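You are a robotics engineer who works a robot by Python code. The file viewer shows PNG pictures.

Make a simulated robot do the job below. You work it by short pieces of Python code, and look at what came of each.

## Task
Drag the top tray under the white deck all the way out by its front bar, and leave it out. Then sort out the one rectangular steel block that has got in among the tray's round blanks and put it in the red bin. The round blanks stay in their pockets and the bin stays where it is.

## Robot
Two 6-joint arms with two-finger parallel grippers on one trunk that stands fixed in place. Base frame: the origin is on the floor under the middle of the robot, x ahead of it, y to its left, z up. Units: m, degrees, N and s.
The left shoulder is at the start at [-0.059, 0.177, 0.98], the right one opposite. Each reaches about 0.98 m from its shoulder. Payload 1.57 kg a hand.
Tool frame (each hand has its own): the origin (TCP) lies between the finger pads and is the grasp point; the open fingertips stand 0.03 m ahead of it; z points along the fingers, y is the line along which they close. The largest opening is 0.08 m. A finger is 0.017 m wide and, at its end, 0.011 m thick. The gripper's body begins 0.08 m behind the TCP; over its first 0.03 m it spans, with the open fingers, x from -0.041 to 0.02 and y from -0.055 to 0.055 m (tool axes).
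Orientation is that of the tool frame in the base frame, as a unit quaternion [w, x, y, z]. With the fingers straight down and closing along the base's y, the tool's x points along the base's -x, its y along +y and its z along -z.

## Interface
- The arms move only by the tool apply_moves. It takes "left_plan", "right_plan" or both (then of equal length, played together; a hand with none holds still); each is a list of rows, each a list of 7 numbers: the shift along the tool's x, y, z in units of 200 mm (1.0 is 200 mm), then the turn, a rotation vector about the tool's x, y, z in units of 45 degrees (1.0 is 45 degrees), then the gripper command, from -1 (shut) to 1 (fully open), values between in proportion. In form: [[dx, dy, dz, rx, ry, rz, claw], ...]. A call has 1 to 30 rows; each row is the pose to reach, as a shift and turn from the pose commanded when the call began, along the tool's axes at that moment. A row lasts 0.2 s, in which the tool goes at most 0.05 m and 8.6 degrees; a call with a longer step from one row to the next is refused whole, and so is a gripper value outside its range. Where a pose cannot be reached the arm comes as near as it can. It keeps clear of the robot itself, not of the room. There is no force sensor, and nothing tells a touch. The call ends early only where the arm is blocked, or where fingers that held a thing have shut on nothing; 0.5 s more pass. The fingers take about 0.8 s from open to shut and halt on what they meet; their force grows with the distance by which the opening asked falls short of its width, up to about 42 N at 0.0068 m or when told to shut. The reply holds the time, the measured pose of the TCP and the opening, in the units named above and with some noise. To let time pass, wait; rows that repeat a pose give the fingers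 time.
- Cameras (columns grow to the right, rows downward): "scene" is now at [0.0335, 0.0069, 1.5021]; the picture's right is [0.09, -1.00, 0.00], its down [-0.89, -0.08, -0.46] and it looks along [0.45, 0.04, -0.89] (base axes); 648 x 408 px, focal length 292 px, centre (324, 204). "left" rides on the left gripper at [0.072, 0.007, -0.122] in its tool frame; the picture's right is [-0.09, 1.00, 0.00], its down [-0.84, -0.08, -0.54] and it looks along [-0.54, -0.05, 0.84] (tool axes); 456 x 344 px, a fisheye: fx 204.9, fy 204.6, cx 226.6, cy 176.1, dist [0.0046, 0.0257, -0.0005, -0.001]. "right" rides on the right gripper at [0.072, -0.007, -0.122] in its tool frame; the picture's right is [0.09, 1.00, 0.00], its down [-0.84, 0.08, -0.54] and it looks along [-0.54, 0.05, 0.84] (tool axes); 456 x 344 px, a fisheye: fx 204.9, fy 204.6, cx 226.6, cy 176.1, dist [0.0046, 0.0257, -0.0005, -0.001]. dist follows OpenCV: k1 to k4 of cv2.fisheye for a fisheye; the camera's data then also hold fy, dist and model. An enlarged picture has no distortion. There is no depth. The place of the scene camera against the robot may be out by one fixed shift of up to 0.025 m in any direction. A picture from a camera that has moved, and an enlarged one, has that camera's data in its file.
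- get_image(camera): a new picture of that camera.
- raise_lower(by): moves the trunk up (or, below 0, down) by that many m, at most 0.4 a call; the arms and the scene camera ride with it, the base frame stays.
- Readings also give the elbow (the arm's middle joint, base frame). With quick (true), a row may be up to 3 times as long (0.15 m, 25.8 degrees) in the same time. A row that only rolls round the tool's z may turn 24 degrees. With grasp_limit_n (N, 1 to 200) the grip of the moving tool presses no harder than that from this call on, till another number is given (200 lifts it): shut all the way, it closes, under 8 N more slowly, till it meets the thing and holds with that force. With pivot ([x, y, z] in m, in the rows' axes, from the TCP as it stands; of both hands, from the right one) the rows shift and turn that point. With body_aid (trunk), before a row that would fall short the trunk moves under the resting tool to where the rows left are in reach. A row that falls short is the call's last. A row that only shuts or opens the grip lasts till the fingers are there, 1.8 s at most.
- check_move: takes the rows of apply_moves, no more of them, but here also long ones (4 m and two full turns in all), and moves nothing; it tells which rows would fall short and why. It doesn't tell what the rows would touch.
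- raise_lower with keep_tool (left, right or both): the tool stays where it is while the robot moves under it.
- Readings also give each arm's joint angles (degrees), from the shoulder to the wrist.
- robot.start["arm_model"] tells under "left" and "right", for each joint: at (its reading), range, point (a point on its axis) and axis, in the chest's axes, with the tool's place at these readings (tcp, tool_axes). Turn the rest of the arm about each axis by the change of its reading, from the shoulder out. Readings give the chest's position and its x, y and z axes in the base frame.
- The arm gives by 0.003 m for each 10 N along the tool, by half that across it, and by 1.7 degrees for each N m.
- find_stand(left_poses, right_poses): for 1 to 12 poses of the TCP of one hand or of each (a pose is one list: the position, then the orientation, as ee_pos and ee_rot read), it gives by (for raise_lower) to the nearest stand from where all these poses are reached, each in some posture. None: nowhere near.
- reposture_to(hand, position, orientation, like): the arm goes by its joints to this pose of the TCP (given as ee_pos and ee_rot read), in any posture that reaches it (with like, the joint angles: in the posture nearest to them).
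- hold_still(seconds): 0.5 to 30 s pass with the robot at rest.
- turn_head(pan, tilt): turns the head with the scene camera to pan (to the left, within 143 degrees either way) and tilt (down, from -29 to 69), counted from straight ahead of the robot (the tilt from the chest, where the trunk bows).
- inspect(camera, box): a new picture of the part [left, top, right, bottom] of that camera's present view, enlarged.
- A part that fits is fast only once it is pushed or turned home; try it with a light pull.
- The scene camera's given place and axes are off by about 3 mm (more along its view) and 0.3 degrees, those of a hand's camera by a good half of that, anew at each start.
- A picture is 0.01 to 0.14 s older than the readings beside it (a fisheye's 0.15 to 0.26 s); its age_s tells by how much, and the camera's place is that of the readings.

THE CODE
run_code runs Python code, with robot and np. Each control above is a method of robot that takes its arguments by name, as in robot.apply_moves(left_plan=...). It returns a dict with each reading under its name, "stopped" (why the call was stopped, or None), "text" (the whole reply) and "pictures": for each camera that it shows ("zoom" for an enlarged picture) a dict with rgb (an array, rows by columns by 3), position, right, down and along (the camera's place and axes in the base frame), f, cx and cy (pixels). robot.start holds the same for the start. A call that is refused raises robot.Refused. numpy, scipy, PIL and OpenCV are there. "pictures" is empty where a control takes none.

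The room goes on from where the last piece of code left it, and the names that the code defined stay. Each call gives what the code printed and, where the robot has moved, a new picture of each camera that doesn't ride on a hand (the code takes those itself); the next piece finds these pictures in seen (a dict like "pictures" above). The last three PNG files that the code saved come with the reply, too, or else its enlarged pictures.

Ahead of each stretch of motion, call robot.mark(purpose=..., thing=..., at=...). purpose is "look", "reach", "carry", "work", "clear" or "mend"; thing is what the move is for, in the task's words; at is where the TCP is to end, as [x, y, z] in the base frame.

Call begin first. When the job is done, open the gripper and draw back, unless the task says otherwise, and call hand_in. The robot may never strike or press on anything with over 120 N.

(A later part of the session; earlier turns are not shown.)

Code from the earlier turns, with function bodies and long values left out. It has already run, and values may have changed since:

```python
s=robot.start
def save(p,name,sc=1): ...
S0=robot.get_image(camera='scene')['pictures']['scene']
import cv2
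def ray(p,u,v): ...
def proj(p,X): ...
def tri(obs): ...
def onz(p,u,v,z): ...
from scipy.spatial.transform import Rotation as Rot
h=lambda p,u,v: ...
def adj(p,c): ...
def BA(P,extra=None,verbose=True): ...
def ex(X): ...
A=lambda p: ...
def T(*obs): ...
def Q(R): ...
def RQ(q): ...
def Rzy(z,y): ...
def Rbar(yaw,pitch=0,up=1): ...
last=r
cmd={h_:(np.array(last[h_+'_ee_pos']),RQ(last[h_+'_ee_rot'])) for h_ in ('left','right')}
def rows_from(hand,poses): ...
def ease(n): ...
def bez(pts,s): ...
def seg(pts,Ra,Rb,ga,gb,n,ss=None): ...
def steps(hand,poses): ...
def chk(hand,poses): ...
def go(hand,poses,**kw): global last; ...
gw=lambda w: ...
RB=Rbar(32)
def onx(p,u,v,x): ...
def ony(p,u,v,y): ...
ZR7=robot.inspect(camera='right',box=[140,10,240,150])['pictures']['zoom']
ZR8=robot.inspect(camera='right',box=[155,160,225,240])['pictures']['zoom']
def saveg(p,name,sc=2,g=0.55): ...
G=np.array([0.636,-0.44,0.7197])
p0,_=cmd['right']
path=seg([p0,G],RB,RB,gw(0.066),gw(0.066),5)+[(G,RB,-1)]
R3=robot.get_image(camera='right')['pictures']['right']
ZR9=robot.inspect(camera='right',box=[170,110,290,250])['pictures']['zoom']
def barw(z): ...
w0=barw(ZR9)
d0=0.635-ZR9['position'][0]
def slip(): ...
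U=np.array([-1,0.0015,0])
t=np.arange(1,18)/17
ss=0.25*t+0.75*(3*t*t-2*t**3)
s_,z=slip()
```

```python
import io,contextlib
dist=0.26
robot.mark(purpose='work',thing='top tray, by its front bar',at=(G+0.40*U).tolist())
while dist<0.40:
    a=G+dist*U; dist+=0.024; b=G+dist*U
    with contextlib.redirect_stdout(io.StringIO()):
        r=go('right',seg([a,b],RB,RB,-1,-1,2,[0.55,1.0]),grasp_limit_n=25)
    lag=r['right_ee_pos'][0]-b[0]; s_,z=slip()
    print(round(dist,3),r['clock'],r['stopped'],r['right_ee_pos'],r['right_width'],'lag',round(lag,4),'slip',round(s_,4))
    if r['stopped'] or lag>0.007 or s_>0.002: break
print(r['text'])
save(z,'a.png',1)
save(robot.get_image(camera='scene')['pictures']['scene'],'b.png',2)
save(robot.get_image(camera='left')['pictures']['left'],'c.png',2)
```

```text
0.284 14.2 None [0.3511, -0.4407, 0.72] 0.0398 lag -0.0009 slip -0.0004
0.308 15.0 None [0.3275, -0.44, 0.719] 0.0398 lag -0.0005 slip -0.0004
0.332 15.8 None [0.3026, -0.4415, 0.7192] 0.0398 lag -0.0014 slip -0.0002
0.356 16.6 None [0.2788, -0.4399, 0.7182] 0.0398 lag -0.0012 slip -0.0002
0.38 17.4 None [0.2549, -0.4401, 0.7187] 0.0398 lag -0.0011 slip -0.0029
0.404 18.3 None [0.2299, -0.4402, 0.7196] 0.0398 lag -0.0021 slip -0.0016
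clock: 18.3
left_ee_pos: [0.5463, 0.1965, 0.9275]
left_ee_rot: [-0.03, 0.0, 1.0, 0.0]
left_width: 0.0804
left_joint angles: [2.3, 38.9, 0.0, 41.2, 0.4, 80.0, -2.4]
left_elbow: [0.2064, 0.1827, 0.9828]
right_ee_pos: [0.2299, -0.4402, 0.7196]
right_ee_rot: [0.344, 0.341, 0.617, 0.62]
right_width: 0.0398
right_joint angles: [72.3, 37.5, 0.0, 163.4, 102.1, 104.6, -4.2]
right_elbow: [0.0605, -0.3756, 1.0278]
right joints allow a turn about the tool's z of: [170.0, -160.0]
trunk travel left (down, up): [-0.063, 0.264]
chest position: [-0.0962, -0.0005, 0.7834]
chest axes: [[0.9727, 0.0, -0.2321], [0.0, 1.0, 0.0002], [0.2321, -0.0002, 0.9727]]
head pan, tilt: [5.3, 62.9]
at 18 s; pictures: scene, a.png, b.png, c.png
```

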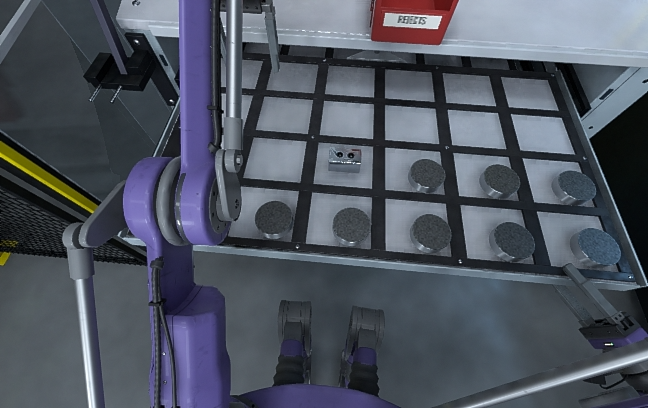

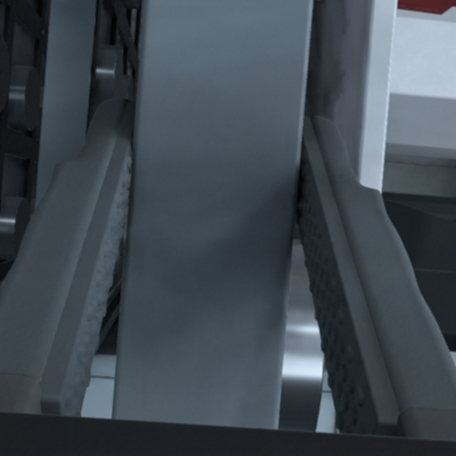

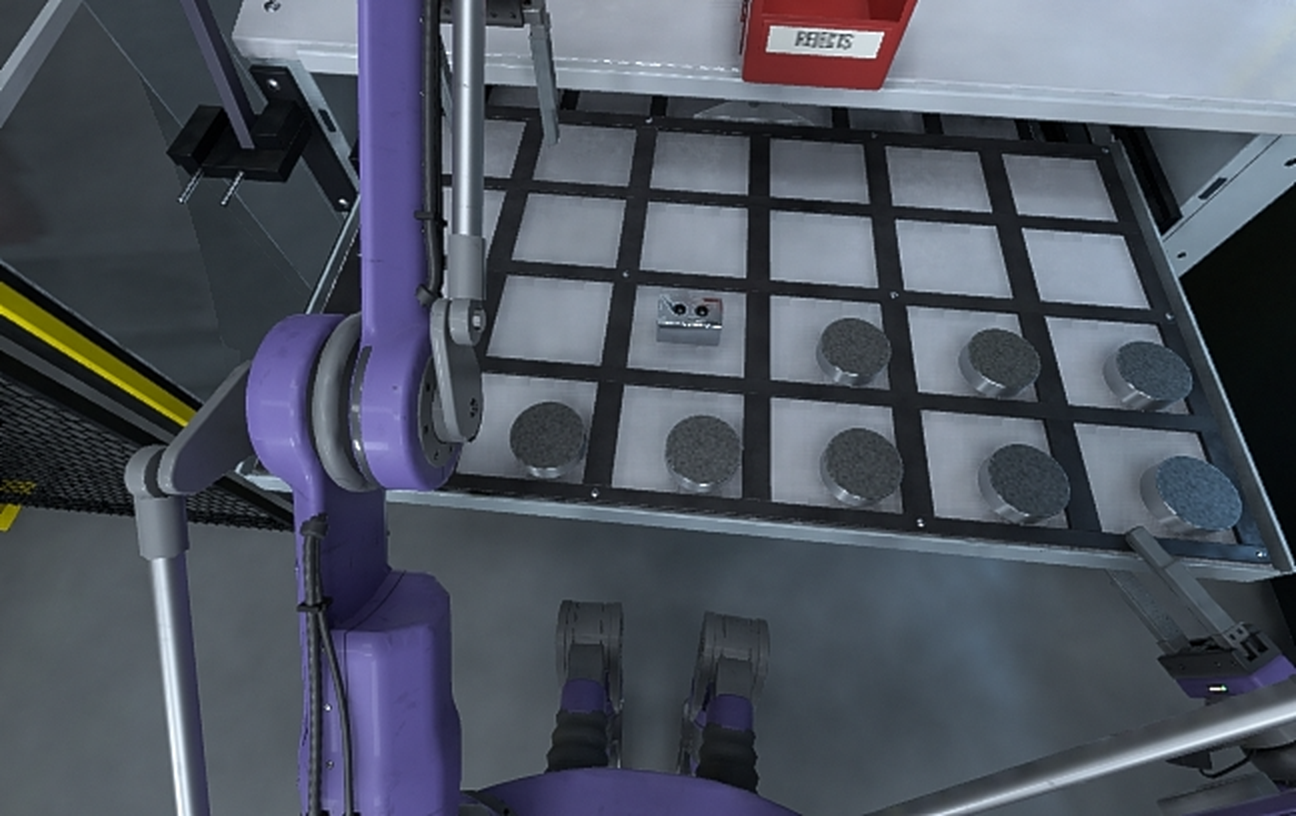

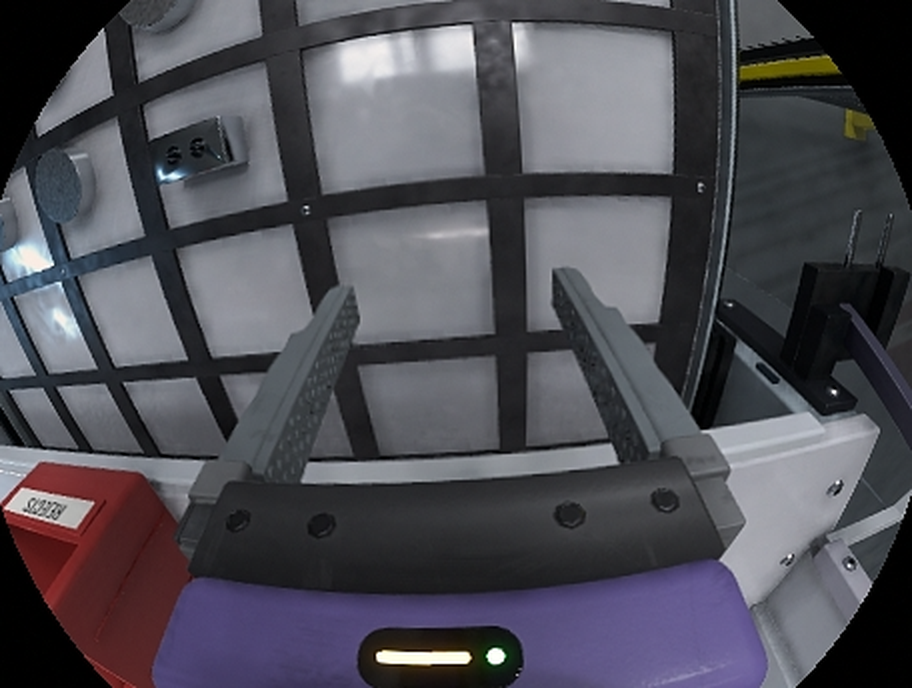

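```python
ds=(0.42,0.44,0.45,0.46,0.465,0.47,0.48)
print(chk('right',[(G+d*U,RB,-1) for d in ds]))
for yaw in (20,25,28,36,40,45):
    ds=(0.42,0.44,0.46,0.48,0.5,0.52,0.54,0.56)
    print(yaw,chk('right',[(G+d*U,Rbar(yaw),-1) for d in ds])[:150])
for d in (0.48,0.5,0.52,0.55):
    print(d,robot.find_stand(right_poses=[list(G+d*U)+Q(RB)])['by'])
S1=robot.get_image(camera='scene')['pictures']['scene'];S1['cam']='S';print(S1['position'])
for z_ in (0.7,0.8,0.9):print(onz(A(S1),320,385,z_),onz(A(S1),205,288,z_))
print(onz(A(S1),595/2,493/2,0.7385),onz(A(S1),920/2,523/2,0.7385),onz(A(S1),1260/2,553/2,0.7385))
Z8=robot.inspect(camera='scene',box=[490,45,630,150])['pictures']['zoom'];Z8['cam']='S'
saveg(Z8,'a.png')
Z9=robot.inspect(camera='scene',box=[310,125,380,190])['pictures']['zoom'];Z9['cam']='S'
save(Z9,'b.png',2)
```

```text
right hand would fall short: row 5, 6, 7 (row 5: joint 3 at its end (1 is at the shoulder); short by 0.006 m and 0.0 degrees; no clear posture reaches the last pose from here; it does with the tool turned by [-8.0, 13.0, 0.0] degrees about the base axes; with body_aid the robot looks for a place from which the rows are in reach)
20 right hand would fall short: row 1, 2, 3, 4, 5, 6, 7, 8 (row 1: joint 3 at its end (1 is at the shoulder); short by 0.009 m and 6.0 degrees; no clear 
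25 right hand would fall short: row 1, 2, 3, 4, 5, 6, 7, 8 (row 1: joint 3 at its end (1 is at the shoulder); short by 0.005 m and 2.0 degrees; no clear 
28 right hand would fall short: row 2, 3, 4, 5, 6, 7, 8 (row 2: joint 3 at its end (1 is at the shoulder); short by 0.017 m and 0.0 degrees; no clear pos
36 right hand would fall short: row 3, 4, 5, 6, 7, 8 (row 3: the arm would meet the robot's body; short by 0.017 m and 0.0 degrees; no clear posture reac
40 right hand would fall short: row 2, 3, 4, 5, 6, 7, 8 (row 2: the arm would meet the robot's body; short by 0.016 m and 0.0 degrees; no clear posture r
45 right hand would fall short: row 1, 2, 3, 4, 5, 6, 7, 8 (row 1: the arm would meet the robot's body; short by 0.004 m and 4.0 degrees; no clear postur
0.48 None
0.5 None
0.52 None
0.55 None
[0.0675 0.0067 1.2956]
[0.0186 0.0166 0.7   ] [0.1582 0.2563 0.7   ]
[0.0267 0.0166 0.8   ] [0.1423 0.2151 0.8   ]
[0.0347 0.0165 0.9   ] [0.1264 0.1739 0.9   ]
[0.2466 0.0833 0.7385] [ 0.2464 -0.229   0.7385] [ 0.2475 -0.5417  0.7385]
at 18 s; pictures: scene, a.png, b.png
```

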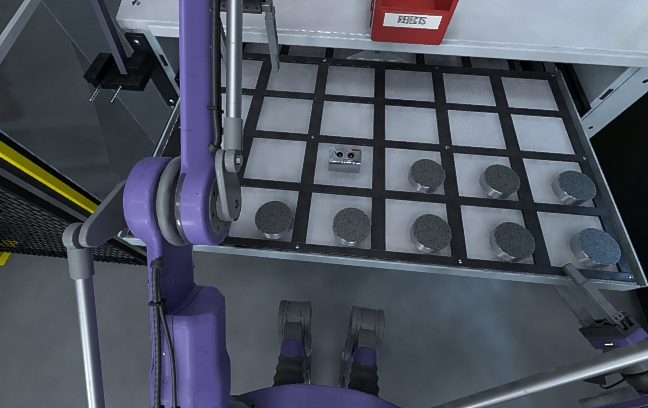

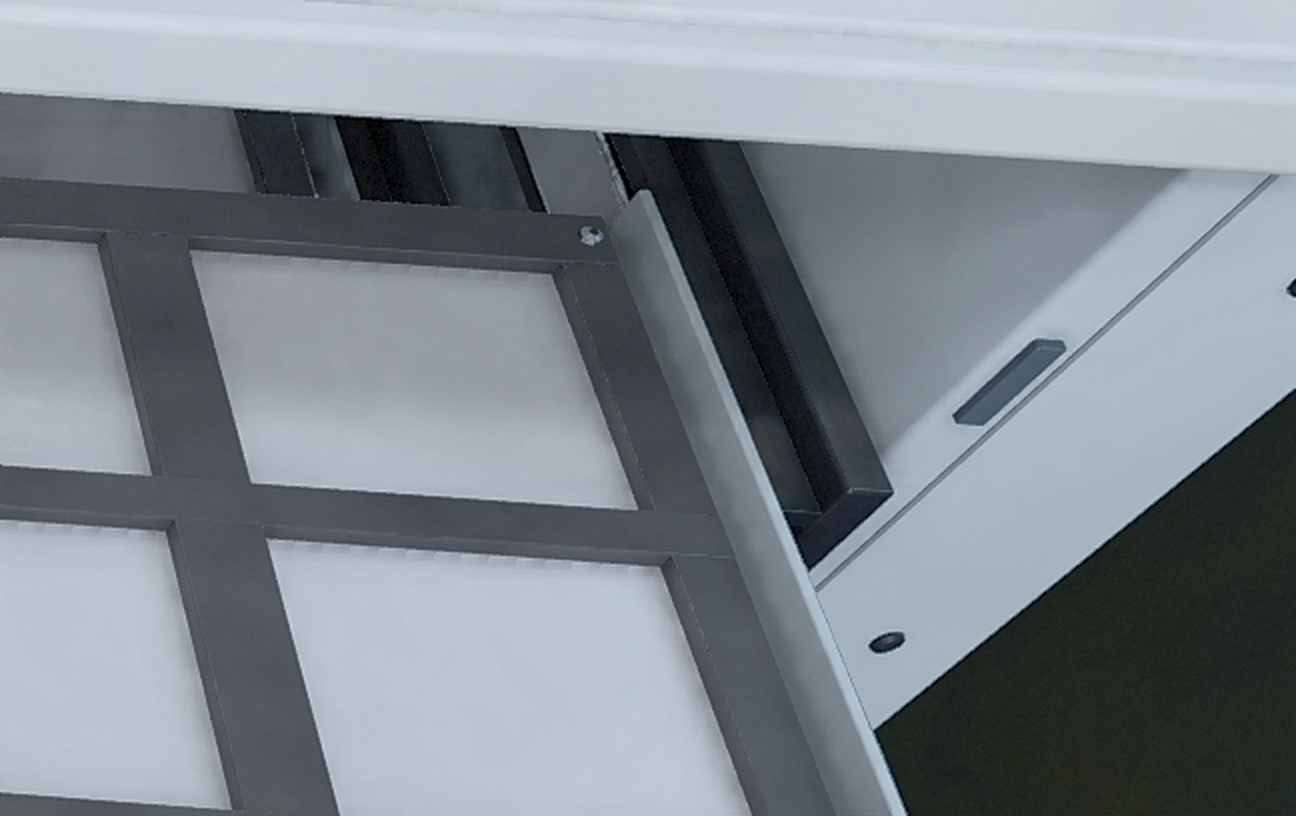

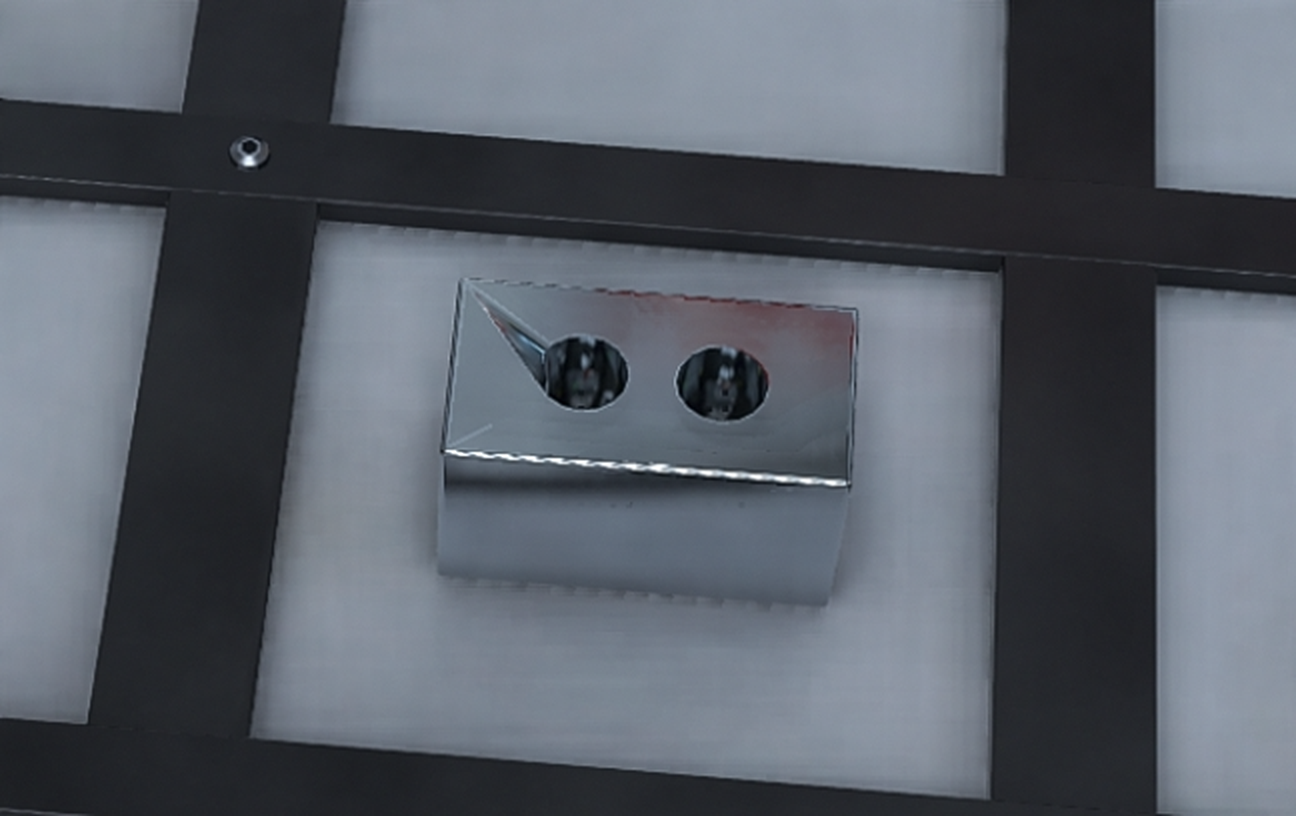

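```python
def screwx(guess):
    # middle-row screw at y=0.083, seen by the scene camera
    z=robot.inspect(camera='scene',box=[285,120,385,220])['pictures']['zoom'];z['cam']='S';a=A(z)
    u,v=proj(a,[guess,0.083,0.7385]).astype(int);g=np.asarray(z['rgb']).astype(float).mean(2)
    v0=max(v-45,0);w=g[v0:v+45,u-9:u+10];w=cv2.GaussianBlur(w,(0,0),2.5)
    m=np.clip(w-(np.median(w)+w.max())/2,0,None);yy,xx=np.mgrid[:w.shape[0],:w.shape[1]]
    return onz(a,u-9+(m*xx).sum()/m.sum(),v0+(m*yy).sum()/m.sum(),0.7385)
x404=onz(A(Z9),249/2,151/2,0.7385);print(x404,screwx(x404[0]))
robot.mark(purpose='work',thing='top tray, by its front bar',at=(G+0.459*U).tolist())
for nd in (0.432,0.459):
    a=G+dist*U; dist=nd; b=G+dist*U
    with contextlib.redirect_stdout(io.StringIO()):
        r=go('right',seg([a,b],RB,RB,-1,-1,3,[0.35,0.7,1.0]))
    lag=r['right_ee_pos'][0]-b[0]; s_,z=slip()
    print(round(dist,3),r['clock'],r['stopped'],r['right_ee_pos'],r['right_width'],'lag',round(lag,4),'slip',round(s_,4),screwx(x404[0]+0.404-dist+0.005))
    if r['stopped'] or lag>0.007 or s_>0.003: break
print(r['text'])
save(z,'a.png',1)
save(robot.get_image(camera='scene')['pictures']['scene'],'b.png',2)
save(robot.get_image(camera='left')['pictures']['left'],'c.png',2)
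```

```text
[0.5199 0.083  0.7385] [0.5183 0.0831 0.7385]
0.432 19.2 None [0.2053, -0.4408, 0.7183] 0.0398 lag 0.0013 slip -0.0009 [0.4917 0.083  0.7385]
0.459 20.2 None [0.1789, -0.4399, 0.7195] 0.0398 lag 0.0019 slip -0.0 [0.4657 0.0831 0.7385]
clock: 20.2
left_ee_pos: [0.5466, 0.1963, 0.9273]
left_ee_rot: [-0.03, 0.0, 1.0, 0.0]
left_width: 0.0804
left_joint angles: [2.3, 38.9, 0.0, 41.2, 0.4, 80.0, -2.4]
left_elbow: [0.2064, 0.1827, 0.9828]
right_ee_pos: [0.1789, -0.4399, 0.7195]
right_ee_rot: [0.344, 0.341, 0.617, 0.62]
right_width: 0.0398
right_joint angles: [79.5, 39.3, 0.0, 167.3, 102.6, 111.7, -2.6]
right_elbow: [0.0318, -0.3907, 1.0262]
right joints allow a turn about the tool's z of: [0.0, 0.0]
trunk travel left (down, up): [-0.063, 0.264]
chest position: [-0.0959, -0.0007, 0.7833]
chest axes: [[0.9726, 0.0001, -0.2324], [0.0, 1.0, 0.0004], [0.2324, -0.0004, 0.9726]]
head pan, tilt: [5.3, 62.9]
at 20 s; pictures: scene, a.png, b.png, c.png
```

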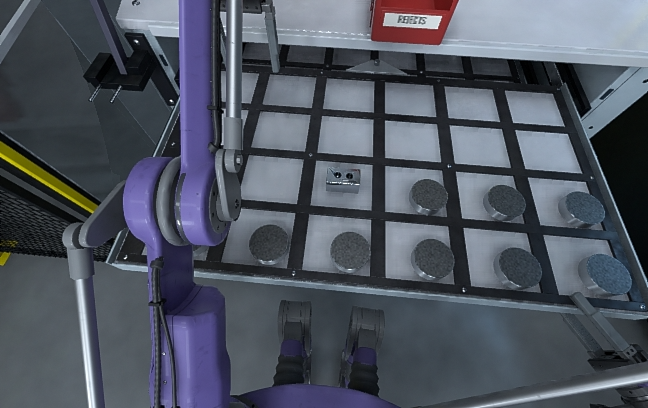

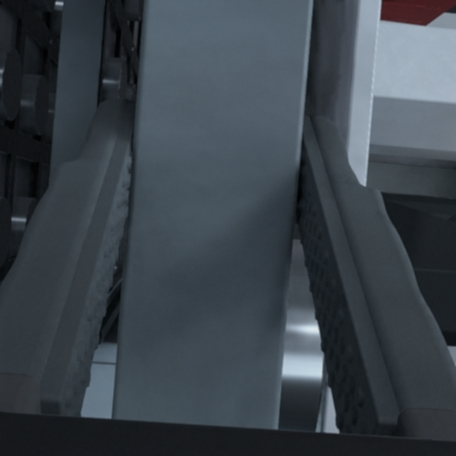

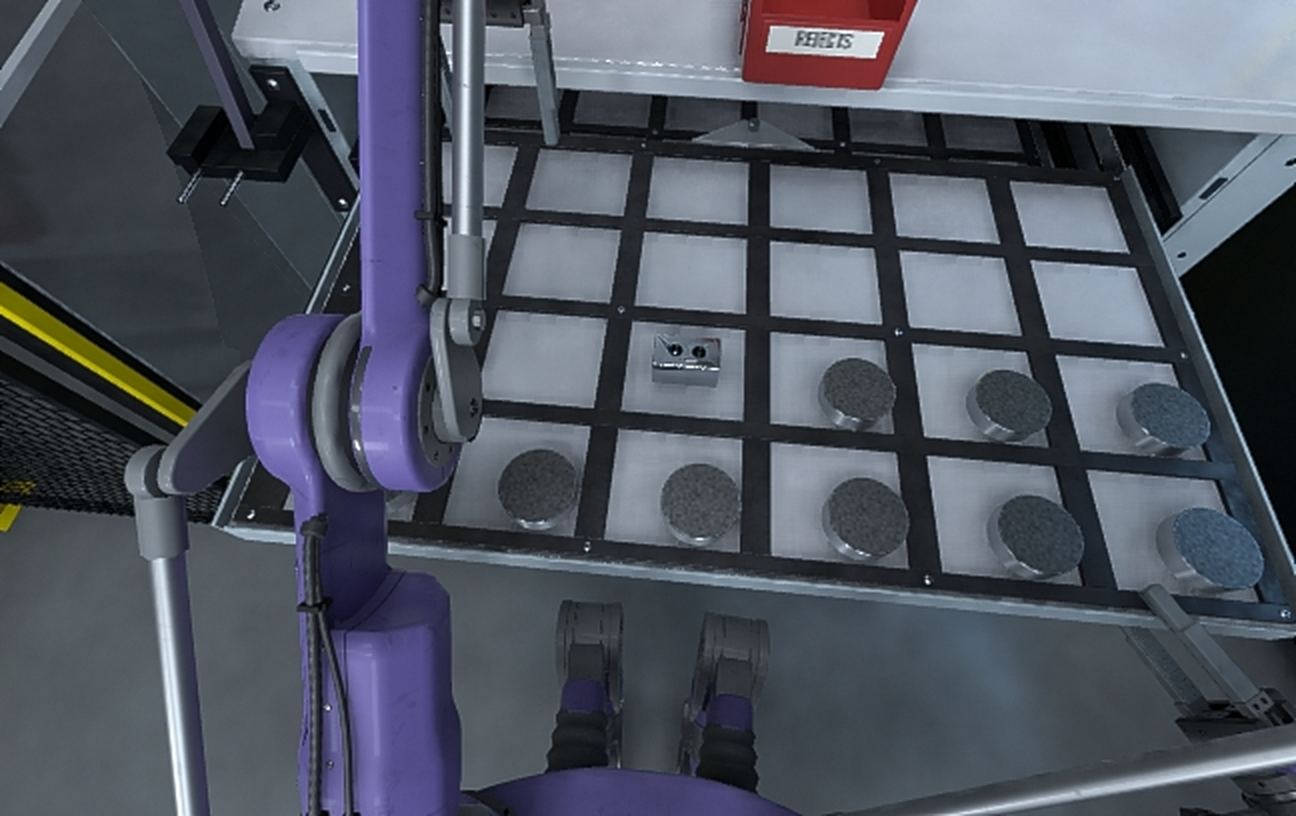

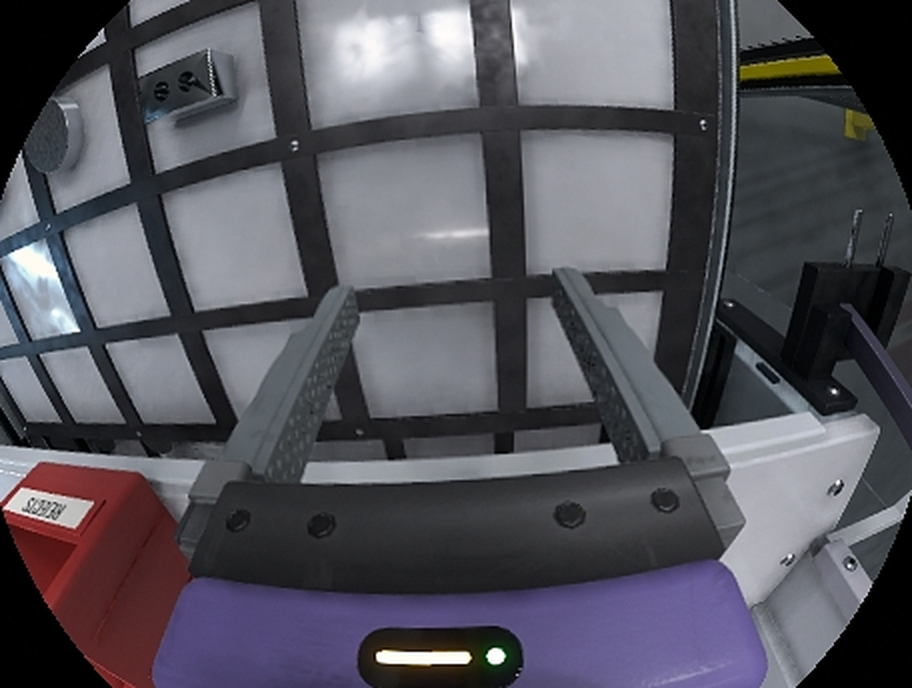

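```python
Z10=robot.inspect(camera='scene',box=[550,240,648,330])['pictures']['zoom'];Z10['cam']='S'
save(Z10,'a.png',2)
pc,_=cmd['right']
for y,yaw in ((-0.50,20),(-0.51,17),(-0.52,14),(-0.525,13),(-0.53,11)):
    R=Rbar(yaw);g=np.array([pc[0]-0.012,y,pc[2]])
    sl=seg([pc,pc+[-0.016,-0.02,0],g],RB,R,gw(.055),gw(.055),6)
    print(y,yaw,chk('right',sl+[(g-[d,0,0],R,-1) for d in (0.02,0.04,0.06,0.08,0.10,0.12)])[:150])
```

```text
-0.5 20 right hand would fall short: row 1, 2, 3, 4, 7, 8, 9, 10, 11, 12 (row 1: joint 3 at its end (1 is at the shoulder); short by 0.006 m and 2.0 degrees; 
-0.51 17 right hand would fall short: row 1, 2, 3, 4, 5, 7, 8, 9, 10, 11, 12 (row 1: joint 3 at its end (1 is at the shoulder); short by 0.006 m and 2.0 degree
-0.52 14 right hand would fall short: row 1, 2, 3, 4, 5, 6, 7, 8, 9, 10, 11, 12 (row 1: joint 3 at its end (1 is at the shoulder); short by 0.006 m and 2.0 deg
-0.525 13 right hand would fall short: row 1, 2, 3, 4, 5, 7, 8, 9, 10, 11, 12 (row 1: joint 3 at its end (1 is at the shoulder); short by 0.006 m and 2.0 degree
-0.53 11 right hand would fall short: row 1, 2, 3, 4, 5, 6, 7, 8, 9, 10, 11, 12 (row 1: joint 3 at its end (1 is at the shoulder); short by 0.006 m and 3.0 deg
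at 20 s; pictures: scene, a.png
```

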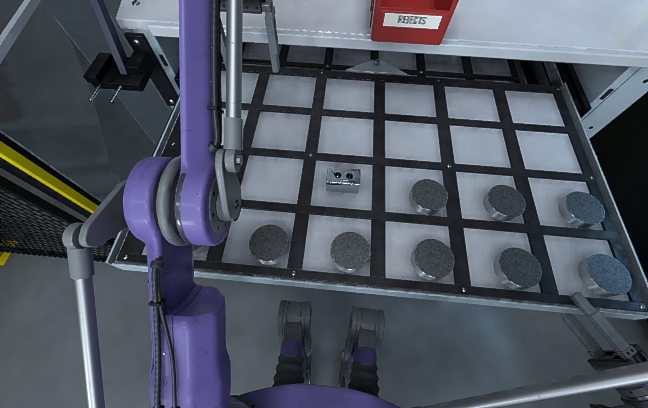

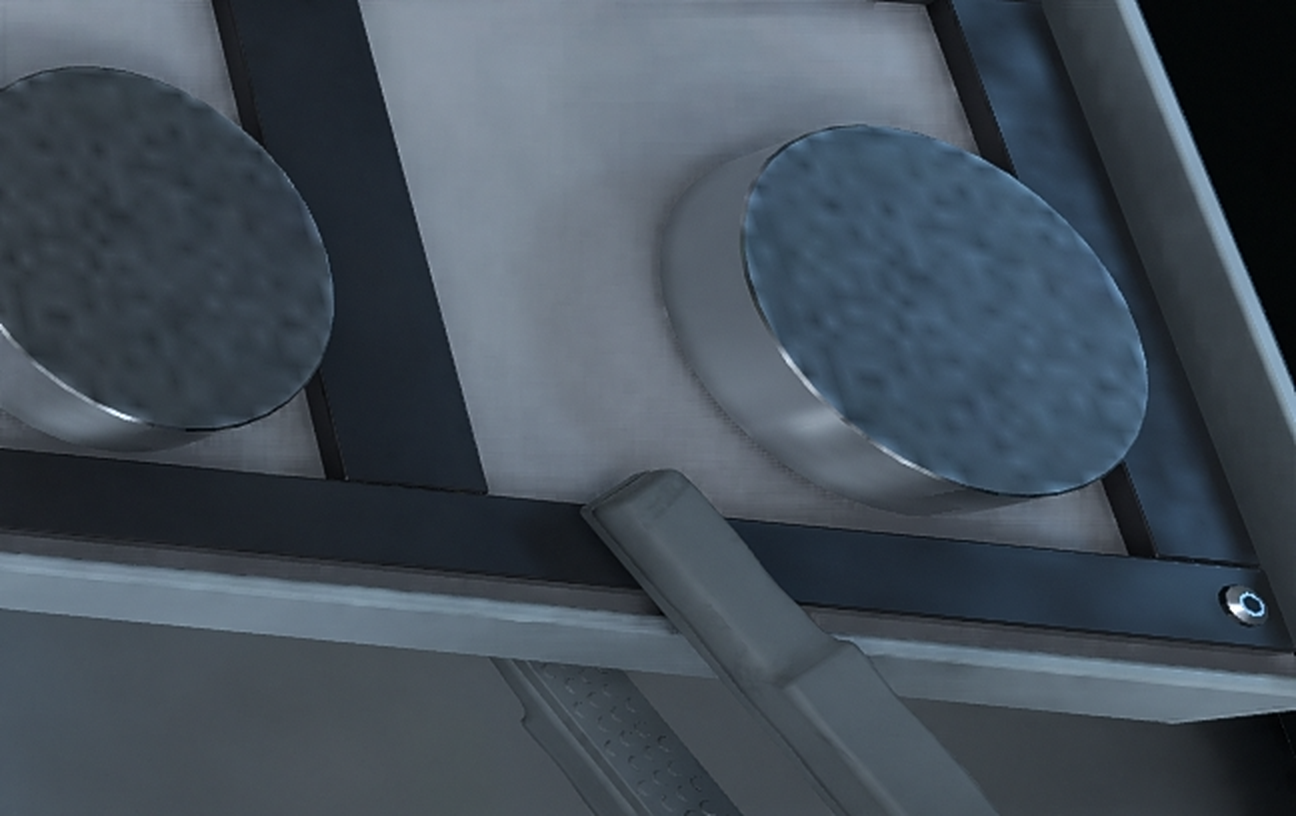

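```python
l1=np.hypot(np.hypot(0.1776,0.0071),0.2936); l2=np.hypot(np.hypot(0.2471,0.0099),0.198)
def chest(by=0):
    # from the two known stands
    th=np.radians(13.42+(-by)*(13.42-8.7)/0.2); pos=np.array([-0.096+by*(0.009/0.2),0,0.7834+by])
    return pos,Rot.from_rotvec([0,th,0]).as_matrix()
def ik(hand,p,R,by=0,ch=None):
    cp,cR=chest(by) if ch is None else ch; sg=1 if hand=='left' else -1
    z=cR.T@R[:,2]; w=cR.T@(np.array(p)-cp)-0.22*z-np.array([0.03,sg*0.1766,0])
    az=np.arctan2(w[1],w[0]); r=np.hypot(w[0],w[1])-0.1; d=np.hypot(r,w[2])
    if d>l1+l2: return np.full(4,np.nan)
    a=np.arctan2(r,w[2]); q2=a-np.arccos((l1*l1+d*d-l2*l2)/(2*l1*d)); q4=a+np.arccos((l2*l2+d*d-l1*l1)/(2*l2*d))
    q6=np.arccos(z@[np.cos(az),np.sin(az),0])
    return np.round(np.degrees([sg*az,q2,q4,q6]),1)
print(ik('right',last['right_ee_pos'],RQ(last['right_ee_rot'])),last['right_joint angles'])
print(ik('left',last['left_ee_pos'],RQ(last['left_ee_rot'])),last['left_joint angles'])
for by in (0,-0.03,-0.06):
  for y,yaw in ((-0.44,32),(-0.44,25),(-0.44,18),(-0.525,25),(-0.525,20),(-0.525,12)):
    print(by,y,yaw,[ik('right',[0.636-d,y,0.719],Rbar(yaw),by).tolist() for d in (0.46,0.48,0.51,0.56)])
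for y,yaw in ((-0.44,32),(-0.44,28),(-0.44,25),(-0.44,18),(-0.525,28),(-0.525,25),(-0.525,20),(-0.525,12)):
    print(y,yaw,[robot.find_stand(right_poses=[[0.636-d,y,0.719]+Q(Rbar(yaw))])['by'] for d in (0.46,0.47,0.48,0.49,0.5,0.51,0.53,0.56)])
```

```text
[ 79.4  39.2 167.3 111.7] [79.5, 39.3, 0.0, 167.3, 102.6, 111.7, -2.6]
[ 2.2 39.1 40.9 80. ] [2.3, 38.9, 0.0, 41.2, 0.4, 80.0, -2.4]
0 -0.44 32 [[79.8, 39.1, 167.3, 112.1], [82.7, 40.0, 168.6, 114.9], [87.1, 41.3, 170.2, 119.2], [94.4, 43.8, 172.1, 126.3]]
0 -0.44 25 [[81.1, 38.7, 171.7, 106.4], [84.2, 39.7, 173.0, 109.4], [88.9, 41.3, 174.6, 113.9], [96.7, 43.9, 176.3, 121.5]]
0 -0.44 18 [[82.1, 38.6, 176.3, 100.3], [85.4, 39.8, 177.7, 103.5], [90.5, 41.5, 179.3, 108.4], [98.8, 44.3, 180.8, 116.5]]
0 -0.525 25 [[82.8, 43.0, 159.5, 108.0], [85.3, 43.7, 160.5, 110.4], [89.1, 44.8, 161.7, 114.1], [95.4, 47.0, 163.1, 120.2]]
0 -0.525 20 [[83.5, 42.2, 162.4, 103.6], [86.1, 42.9, 163.3, 106.2], [90.0, 44.2, 164.5, 110.0], [96.6, 46.5, 165.8, 116.4]]
0 -0.525 12 [[84.2, 40.9, 167.0, 96.3], [87.0, 41.8, 168.0, 99.1], [91.2, 43.2, 169.2, 103.2], [98.2, 45.7, 170.4, 110.0]]
-0.03 -0.44 32 [[80.7, 32.8, 161.7, 112.9], [83.5, 33.6, 163.0, 115.7], [87.9, 35.0, 164.7, 119.9], [95.2, 37.6, 166.8, 127.0]]
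-0.03 -0.44 25 [[82.0, 31.8, 165.6, 107.2], [85.1, 32.8, 166.9, 110.2], [89.7, 34.4, 168.7, 114.7], [97.5, 37.3, 170.7, 122.2]]
-0.03 -0.44 18 [[83.0, 31.1, 169.7, 101.2], [86.3, 32.2, 171.1, 104.5], [91.4, 34.0, 172.9, 109.3], [99.7, 37.2, 174.8, 117.3]]
-0.03 -0.525 25 [[83.5, 37.7, 154.9, 108.7], [86.0, 38.4, 155.9, 111.1], [89.8, 39.6, 157.2, 114.8], [96.1, 41.9, 158.8, 120.9]]
-0.03 -0.525 20 [[84.2, 36.6, 157.5, 104.4], [86.8, 37.4, 158.5, 106.9], [90.7, 38.7, 159.8, 110.7], [97.3, 41.1, 161.3, 117.0]]
-0.03 -0.525 12 [[85.0, 34.9, 161.7, 97.1], [87.8, 35.8, 162.8, 99.8], [92.0, 37.2, 164.1, 103.9], [99.0, 39.9, 165.6, 110.7]]
-0.06 -0.44 32 [[81.6, 26.6, 155.7, 113.8], [84.4, 27.4, 157.0, 116.6], [88.8, 28.8, 158.8, 120.8], [96.1, 31.6, 161.1, 127.8]]
-0.06 -0.44 25 [[83.0, 25.1, 159.0, 108.2], [86.1, 26.1, 160.4, 111.2], [90.7, 27.7, 162.2, 115.7], [98.4, 30.8, 164.5, 123.1]]
-0.06 -0.44 18 [[84.1, 23.6, 162.4, 102.3], [87.4, 24.7, 163.9, 105.5], [92.4, 26.6, 165.8, 110.3], [100.6, 30.1, 168.1, 118.3]]
-0.06 -0.525 25 [[84.3, 32.6, 149.9, 109.5], [86.8, 33.3, 151.0, 111.9], [90.6, 34.5, 152.4, 115.6], [96.8, 36.9, 154.1, 121.6]]
-0.06 -0.525 20 [[85.0, 31.2, 152.3, 105.2], [87.6, 32.0, 153.3, 107.7], [91.6, 33.3, 154.7, 111.5], [98.0, 35.9, 156.5, 117.8]]
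-0.06 -0.525 12 [[85.8, 29.0, 156.0, 98.0], [88.6, 29.9, 157.1, 100.7], [92.9, 31.4, 158.5, 104.8], [99.8, 34.3, 160.3, 111.4]]
-0.44 32 [None, None, None, None, None, None, None, None]
-0.44 28 [None, None, None, None, None, None, None, None]
-0.44 25 [None, None, None, None, None, None, None, None]
-0.44 18 [None, None, None, None, None, None, None, None]
-0.525 28 [0.0, 0.0, None, None, None, None, None, None]
-0.525 25 [0.0, 0.0, 0.0, None, None, None, None, None]
-0.525 20 [0.0, 0.0, 0.0, 0.0, 0.0, 0.0, None, None]
-0.525 12 [0.0, None, None, None, None, None, None, None]
at 20 s; pictures: scene
```

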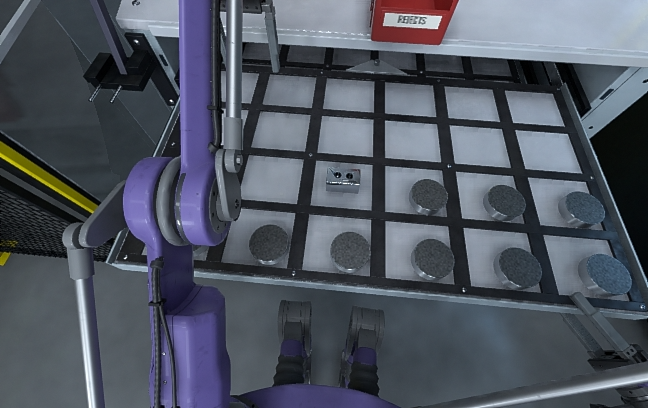

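```python
a=A(Z10)
def circ(p,pts,z):
    X=np.array([onz(p,u/2,v/2,z)[:2] for u,v in pts]);M=np.c_[2*X,np.ones(len(X))];s=np.linalg.lstsq(M,(X**2).sum(1),rcond=None)[0]
    return s[:2],np.sqrt(s[2]+s[0]**2+s[1]**2)
top=[(743,230),(860,124),(1020,180),(1148,370),(1030,495),(880,443),(785,352),(1120,463)]
bot=[(662,260),(700,175),(720,400),(830,490),(930,512)]
for z_ in (0.75,0.755,0.76): print(z_,circ(a,top,z_))
print('bot',circ(a,bot,0.731))
print('screw',onz(a,1243/2,604/2,0.7385),'bar front',onz(a,500/2,612/2,0.736),'strip rear',onz(a,900/2,535/2,0.737),'tip',onz(a,582/2,512/2,0.739))
pc,_=cmd['right']
for y,yaw,pt in ((-0.53,18,0),(-0.53,15,2),(-0.53,14,3),(-0.53,13,4)):
    R=Rbar(yaw,pt);g=np.array([pc[0]-0.001,y,pc[2]])
    sl=seg([pc,pc+[0.0,-0.01,0.012],g+[-0.004,0.0,0.012],g],RB,R,1,1,6)
    print(y,yaw,pt,chk('right',sl+[(g-[d,0,0],R,-1) for d in (0.02,0.04,0.06,0.07,0.08,0.09,0.10,0.11)])[:150])
```

```text
0.75 (array([ 0.2461, -0.4939]), np.float64(0.03749467307239657))
0.755 (array([ 0.2444, -0.4891]), np.float64(0.037142716160192525))
0.76 (array([ 0.2427, -0.4843]), np.float64(0.03679075924798953))
bot (array([ 0.2455, -0.4917]), np.float64(0.0375639399964542))
screw [ 0.1942 -0.5428  0.7385] bar front [ 0.1793 -0.3986  0.736 ] strip rear [ 0.2017 -0.4814  0.737 ] tip [ 0.1998 -0.4179  0.739 ]
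-0.53 18 0 right hand would fall short: row 10, 11, 12, 13, 14 (row 10: the arm would meet the robot's body; short by 0.004 m and 0.0 degrees; no clear posture r
-0.53 15 2 right hand would fall short: row 12, 13, 14 (row 12: the arm would meet the robot's body; short by 0.004 m and 0.0 degrees; no clear posture reaches t
-0.53 14 3 right hand would fall short: row 13, 14 (row 13: the arm would meet the robot's body; short by 0.006 m and 0.0 degrees; no clear posture reaches the l
-0.53 13 4 right hand would fall short: row 14 (row 14: the arm would meet the robot's body; short by 0.009 m and 0.0 degrees; no clear posture reaches the last
at 20 s; pictures: scene
```

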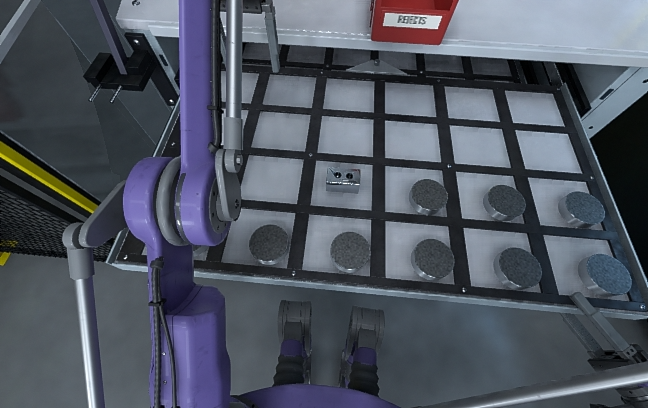

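```python
pc,_=cmd['right']
RB2=Rbar(13,4);G2=np.array([pc[0],-0.53,0.7195])
sl=[(pc,RB,gw(0.07))]+seg([pc,pc+[0.0,-0.012,0.011],G2+[-0.006,0.0,0.011],G2],RB,RB2,gw(0.07),gw(0.07),6)+[(G2,RB2,-1)]
print(steps('right',sl));t=chk('right',sl);print(t);assert t.startswith('every')
robot.mark(purpose='reach',thing='front bar of the top tray',at=G2.tolist())
go('right',sl,grasp_limit_n=25)
print(screwx(0.466))
Z11=robot.inspect(camera='scene',box=[550,240,648,330])['pictures']['zoom'];Z11['cam']='S'
ZR10=robot.inspect(camera='right',box=[170,110,290,250])['pictures']['zoom'];ZR10['cam']='R'
print(barw(ZR10))
save(Z11,'a.png',1);save(ZR10,'b.png',1)
```

```text
(np.float64(0.025454422015458052), np.float64(3.954439806584837))
every row is in reach
stopped None
clock: 23.9
left_ee_pos: [0.5472, 0.1972, 0.926]
left_ee_rot: [-0.029, 0.0, 1.0, 0.0]
left_width: 0.0804
left_joint angles: [2.3, 38.9, 0.0, 41.2, 0.4, 80.0, -2.3]
left_elbow: [0.2064, 0.1827, 0.9828]
right_ee_pos: [0.1779, -0.5273, 0.7197]
right_ee_rot: [0.426, 0.455, 0.567, 0.538]
right_width: 0.0414
right_joint angles: [84.4, 38.6, 0.0, 163.9, 99.9, 97.3, -1.2]
right_elbow: [0.0168, -0.3892, 1.0335]
right joints allow a turn about the tool's z of: [170.0, -170.0]
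trunk travel left (down, up): [-0.063, 0.264]
chest position: [-0.0961, -0.0002, 0.7834]
chest axes: [[0.9727, -0.0001, -0.2322], [0.0, 1.0, -0.0003], [0.2322, 0.0003, 0.9727]]
head pan, tilt: [5.3, 62.9]
err [0.0009 0.0027 0.0002] [ 0.5188 -0.5954 -0.1427]
[0.4657 0.0832 0.7385]
182.1168933599527
at 24 s; pictures: scene, a.png, b.png
```

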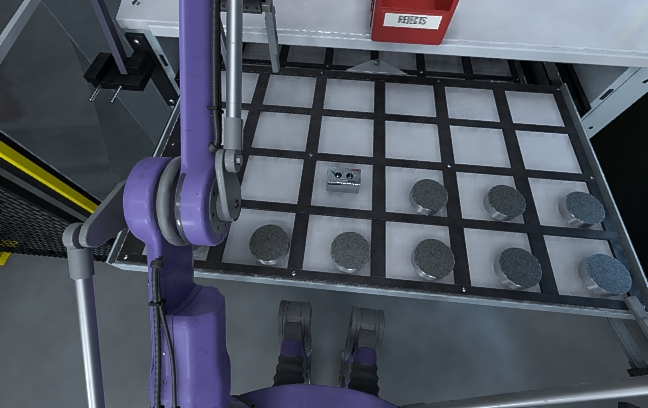

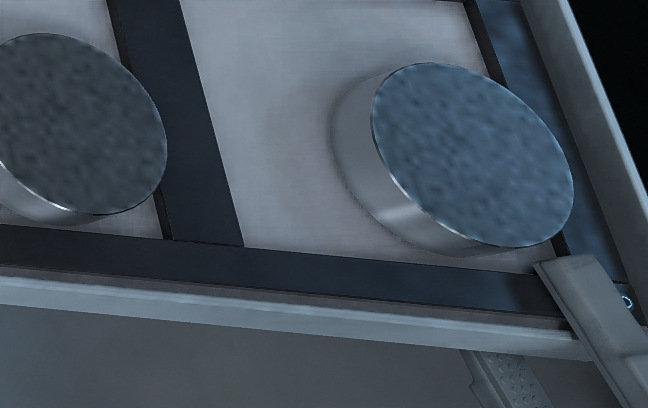

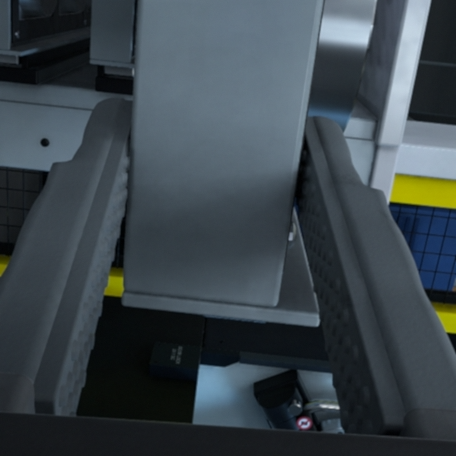

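```python
d2=0;sx0=0.4657
robot.mark(purpose='work',thing='top tray, by its front bar',at=(G2+0.05*U).tolist())
for nd in (0.017,0.035,0.054,0.072,0.088,0.10):
    a=G2+d2*U; d2=nd; b=G2+d2*U
    with contextlib.redirect_stdout(io.StringIO()):
        r=go('right',seg([a,b],RB2,RB2,-1,-1,2,[0.55,1.0]))
    lag=r['right_ee_pos'][0]-b[0]; sx=screwx(sx0-d2+0.005)
    print(d2,r['clock'],r['stopped'],r['right_ee_pos'],r['right_width'],'lag',round(lag,4),'tray moved',round(sx0-sx[0],4))
    if r['stopped'] or lag>0.006 or d2-(sx0-sx[0])>0.006: break
print(r['text'])
Z11=robot.inspect(camera='scene',box=[550,260,648,350])['pictures']['zoom'];Z11['cam']='S'
z=robot.inspect(camera='right',box=[170,110,290,250])['pictures']['zoom']
save(Z11,'a.png',1);save(z,'b.png',1)
save(robot.get_image(camera='scene')['pictures']['scene'],'c.png',2)
```

```text
0.017 24.7 None [0.1605, -0.5295, 0.7196] 0.0415 lag 0.0005 tray moved 0.017
0.035 25.6 None [0.1436, -0.5291, 0.7197] 0.0414 lag 0.0016 tray moved 0.034
0.054 26.4 None [0.1242, -0.5275, 0.7194] 0.0414 lag 0.0012 tray moved 0.054
0.072 27.2 None [0.1058, -0.5278, 0.7199] 0.0411 lag 0.0008 tray moved 0.0717
0.088 28.0 None [0.089, -0.5274, 0.7199] 0.0411 lag 0.0 tray moved 0.0877
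0.1 28.8 None [0.0785, -0.5284, 0.7202] 0.0411 lag 0.0015 tray moved 0.0986
clock: 28.8
left_ee_pos: [0.547, 0.1975, 0.9261]
left_ee_rot: [-0.029, 0.0, 1.0, 0.0]
left_width: 0.0804
left_joint angles: [2.3, 38.9, 0.0, 41.2, 0.4, 80.0, -2.4]
left_elbow: [0.2064, 0.1827, 0.9828]
right_ee_pos: [0.0785, -0.5284, 0.7202]
right_ee_rot: [0.426, 0.454, 0.564, 0.542]
right_width: 0.0411
right_joint angles: [97.9, 43.7, 0.0, 167.5, 101.0, 110.8, 1.6]
right_elbow: [-0.0391, -0.4095, 1.0306]
right joints allow a turn about the tool's z of: [0.0, -170.0]
trunk travel left (down, up): [-0.063, 0.264]
chest position: [-0.0958, 0.0011, 0.7837]
chest axes: [[0.9727, -0.0001, -0.2321], [0.0, 1.0, -0.0007], [0.2321, 0.0007, 0.9727]]
head pan, tilt: [5.3, 62.9]
at 29 s; pictures: scene, a.png, b.png, c.png
```

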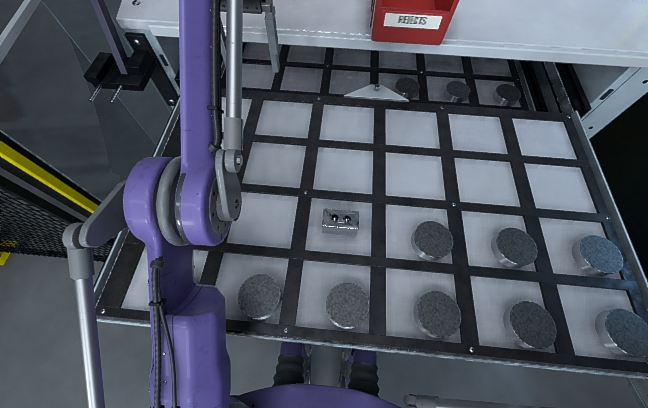

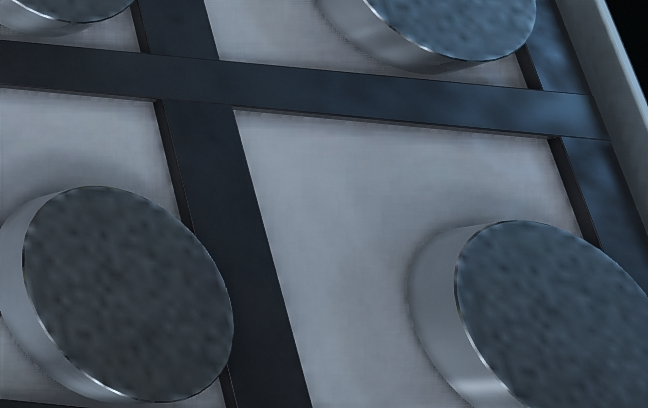

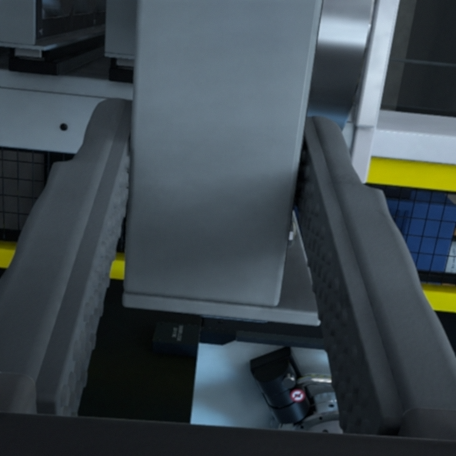

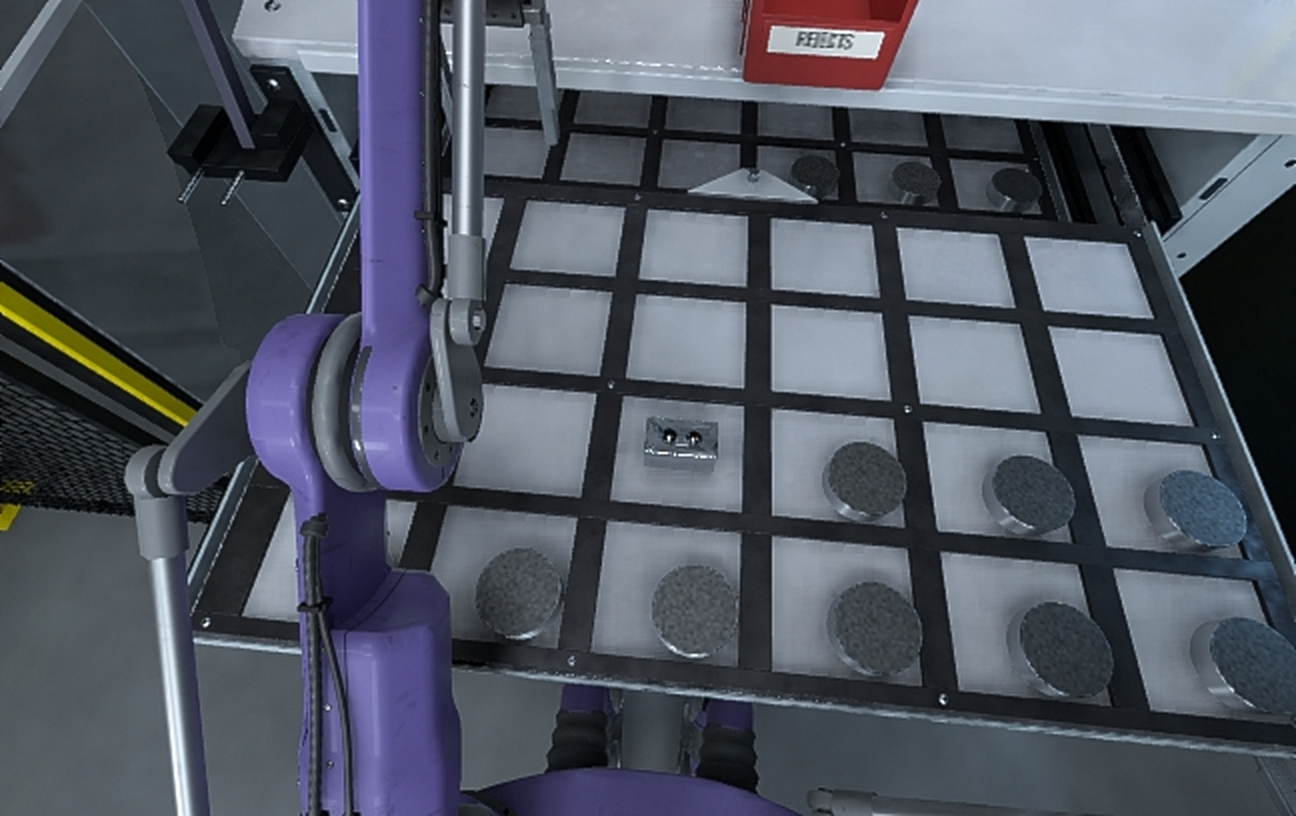

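```python
def armray(p,u,v,cp,cax,q1,q2):
    o,d=ray(A(p),u,v);cR=np.array(cax).T
    M=cR@Rot.from_euler('ZY',[q1,q2],degrees=True).as_matrix();sh=np.array(cp)+cR@[0.03,0.1766,0]
    return M.T@(o-sh),M.T@d,M,sh
S2=robot.get_image(camera='scene')['pictures']['scene'];S2['cam']='S'
for (ua,va),(ub,vb) in (((415,535),(430,573)),((375,534),(392,570)),((440,570),(447,603))):
    r1=armray(S0,ua/2,va/2,s['chest position'],s['chest axes'],2.3,31.2);r2=armray(S2,ub/2,vb/2,last['chest position'],last['chest axes'],2.3,38.9)
    M_=sum(np.eye(3)-np.outer(r[1],r[1]) for r in (r1,r2));b_=sum((np.eye(3)-np.outer(r[1],r[1]))@r[0] for r in (r1,r2));X=np.linalg.solve(M_,b_)
    print('arm frame',X,'base',r2[3]+r2[2]@X)
for yaw,pt in ((13,4),(11,8),(9,12),(7,15),(5,18),(3,22),(0,28)):
    print(yaw,pt,[ik('right',[x,-0.53,0.72],Rbar(yaw,pt)).tolist() for x in (0.077,0.06,0.045,0.03,0.015)])
Z12=robot.inspect(camera='scene',box=[500,50,630,160])['pictures']['zoom'];Z12['cam']='S'
saveg(Z12,'a.png')
ZL5=robot.inspect(camera='left',box=[300,110,400,230])['pictures']['zoom'];ZL5['cam']='L'
saveg(ZL5,'b.png')
Z13=robot.inspect(camera='scene',box=[130,260,440,408])['pictures']['zoom'];Z13['cam']='S'
saveg(Z13,'c.png',2,0.8)
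```

```text
arm frame [ 0.0377 -0.0142  0.2221] base [0.1326 0.1703 0.8825]
arm frame [0.0317 0.0083 0.2256] base [0.1309 0.1927 0.8895]
arm frame [ 0.0206 -0.0335  0.2103] base [0.1136 0.1503 0.8886]
13 4 [[98.3, 42.8, 166.5, 111.1], [100.6, 43.7, 166.7, 113.4], [102.6, 44.5, 166.8, 115.3], [104.5, 45.3, 166.9, 117.3], [106.4, 46.1, 166.8, 119.2]]
11 8 [[98.9, 39.5, 165.1, 109.8], [101.3, 40.4, 165.4, 112.1], [103.3, 41.3, 165.5, 114.1], [105.3, 42.1, 165.5, 116.1], [107.2, 43.0, 165.5, 118.0]]
9 12 [[99.4, 36.1, 163.5, 108.2], [101.8, 37.1, 163.8, 110.6], [103.9, 37.9, 163.9, 112.7], [105.9, 38.8, 164.0, 114.7], [107.9, 39.8, 164.0, 116.7]]
7 15 [[99.8, 33.3, 162.3, 106.5], [102.2, 34.3, 162.7, 108.9], [104.3, 35.3, 162.9, 111.0], [106.3, 36.2, 163.0, 113.1], [108.3, 37.1, 163.1, 115.1]]
5 18 [[100.0, 30.5, 161.0, 104.7], [102.5, 31.5, 161.4, 107.2], [104.6, 32.5, 161.7, 109.3], [106.7, 33.5, 161.8, 111.4], [108.7, 34.4, 161.9, 113.4]]
3 22 [[100.0, 26.8, 158.7, 102.7], [102.5, 27.8, 159.2, 105.2], [104.7, 28.8, 159.5, 107.3], [106.8, 29.8, 159.8, 109.4], [108.9, 30.9, 159.9, 111.4]]
0 28 [[99.6, 21.0, 154.7, 99.3], [102.2, 22.2, 155.4, 101.8], [104.4, 23.2, 155.8, 104.0], [106.6, 24.3, 156.2, 106.1], [108.8, 25.4, 156.5, 108.2]]
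at 29 s; pictures: a.png, b.png, c.png
```

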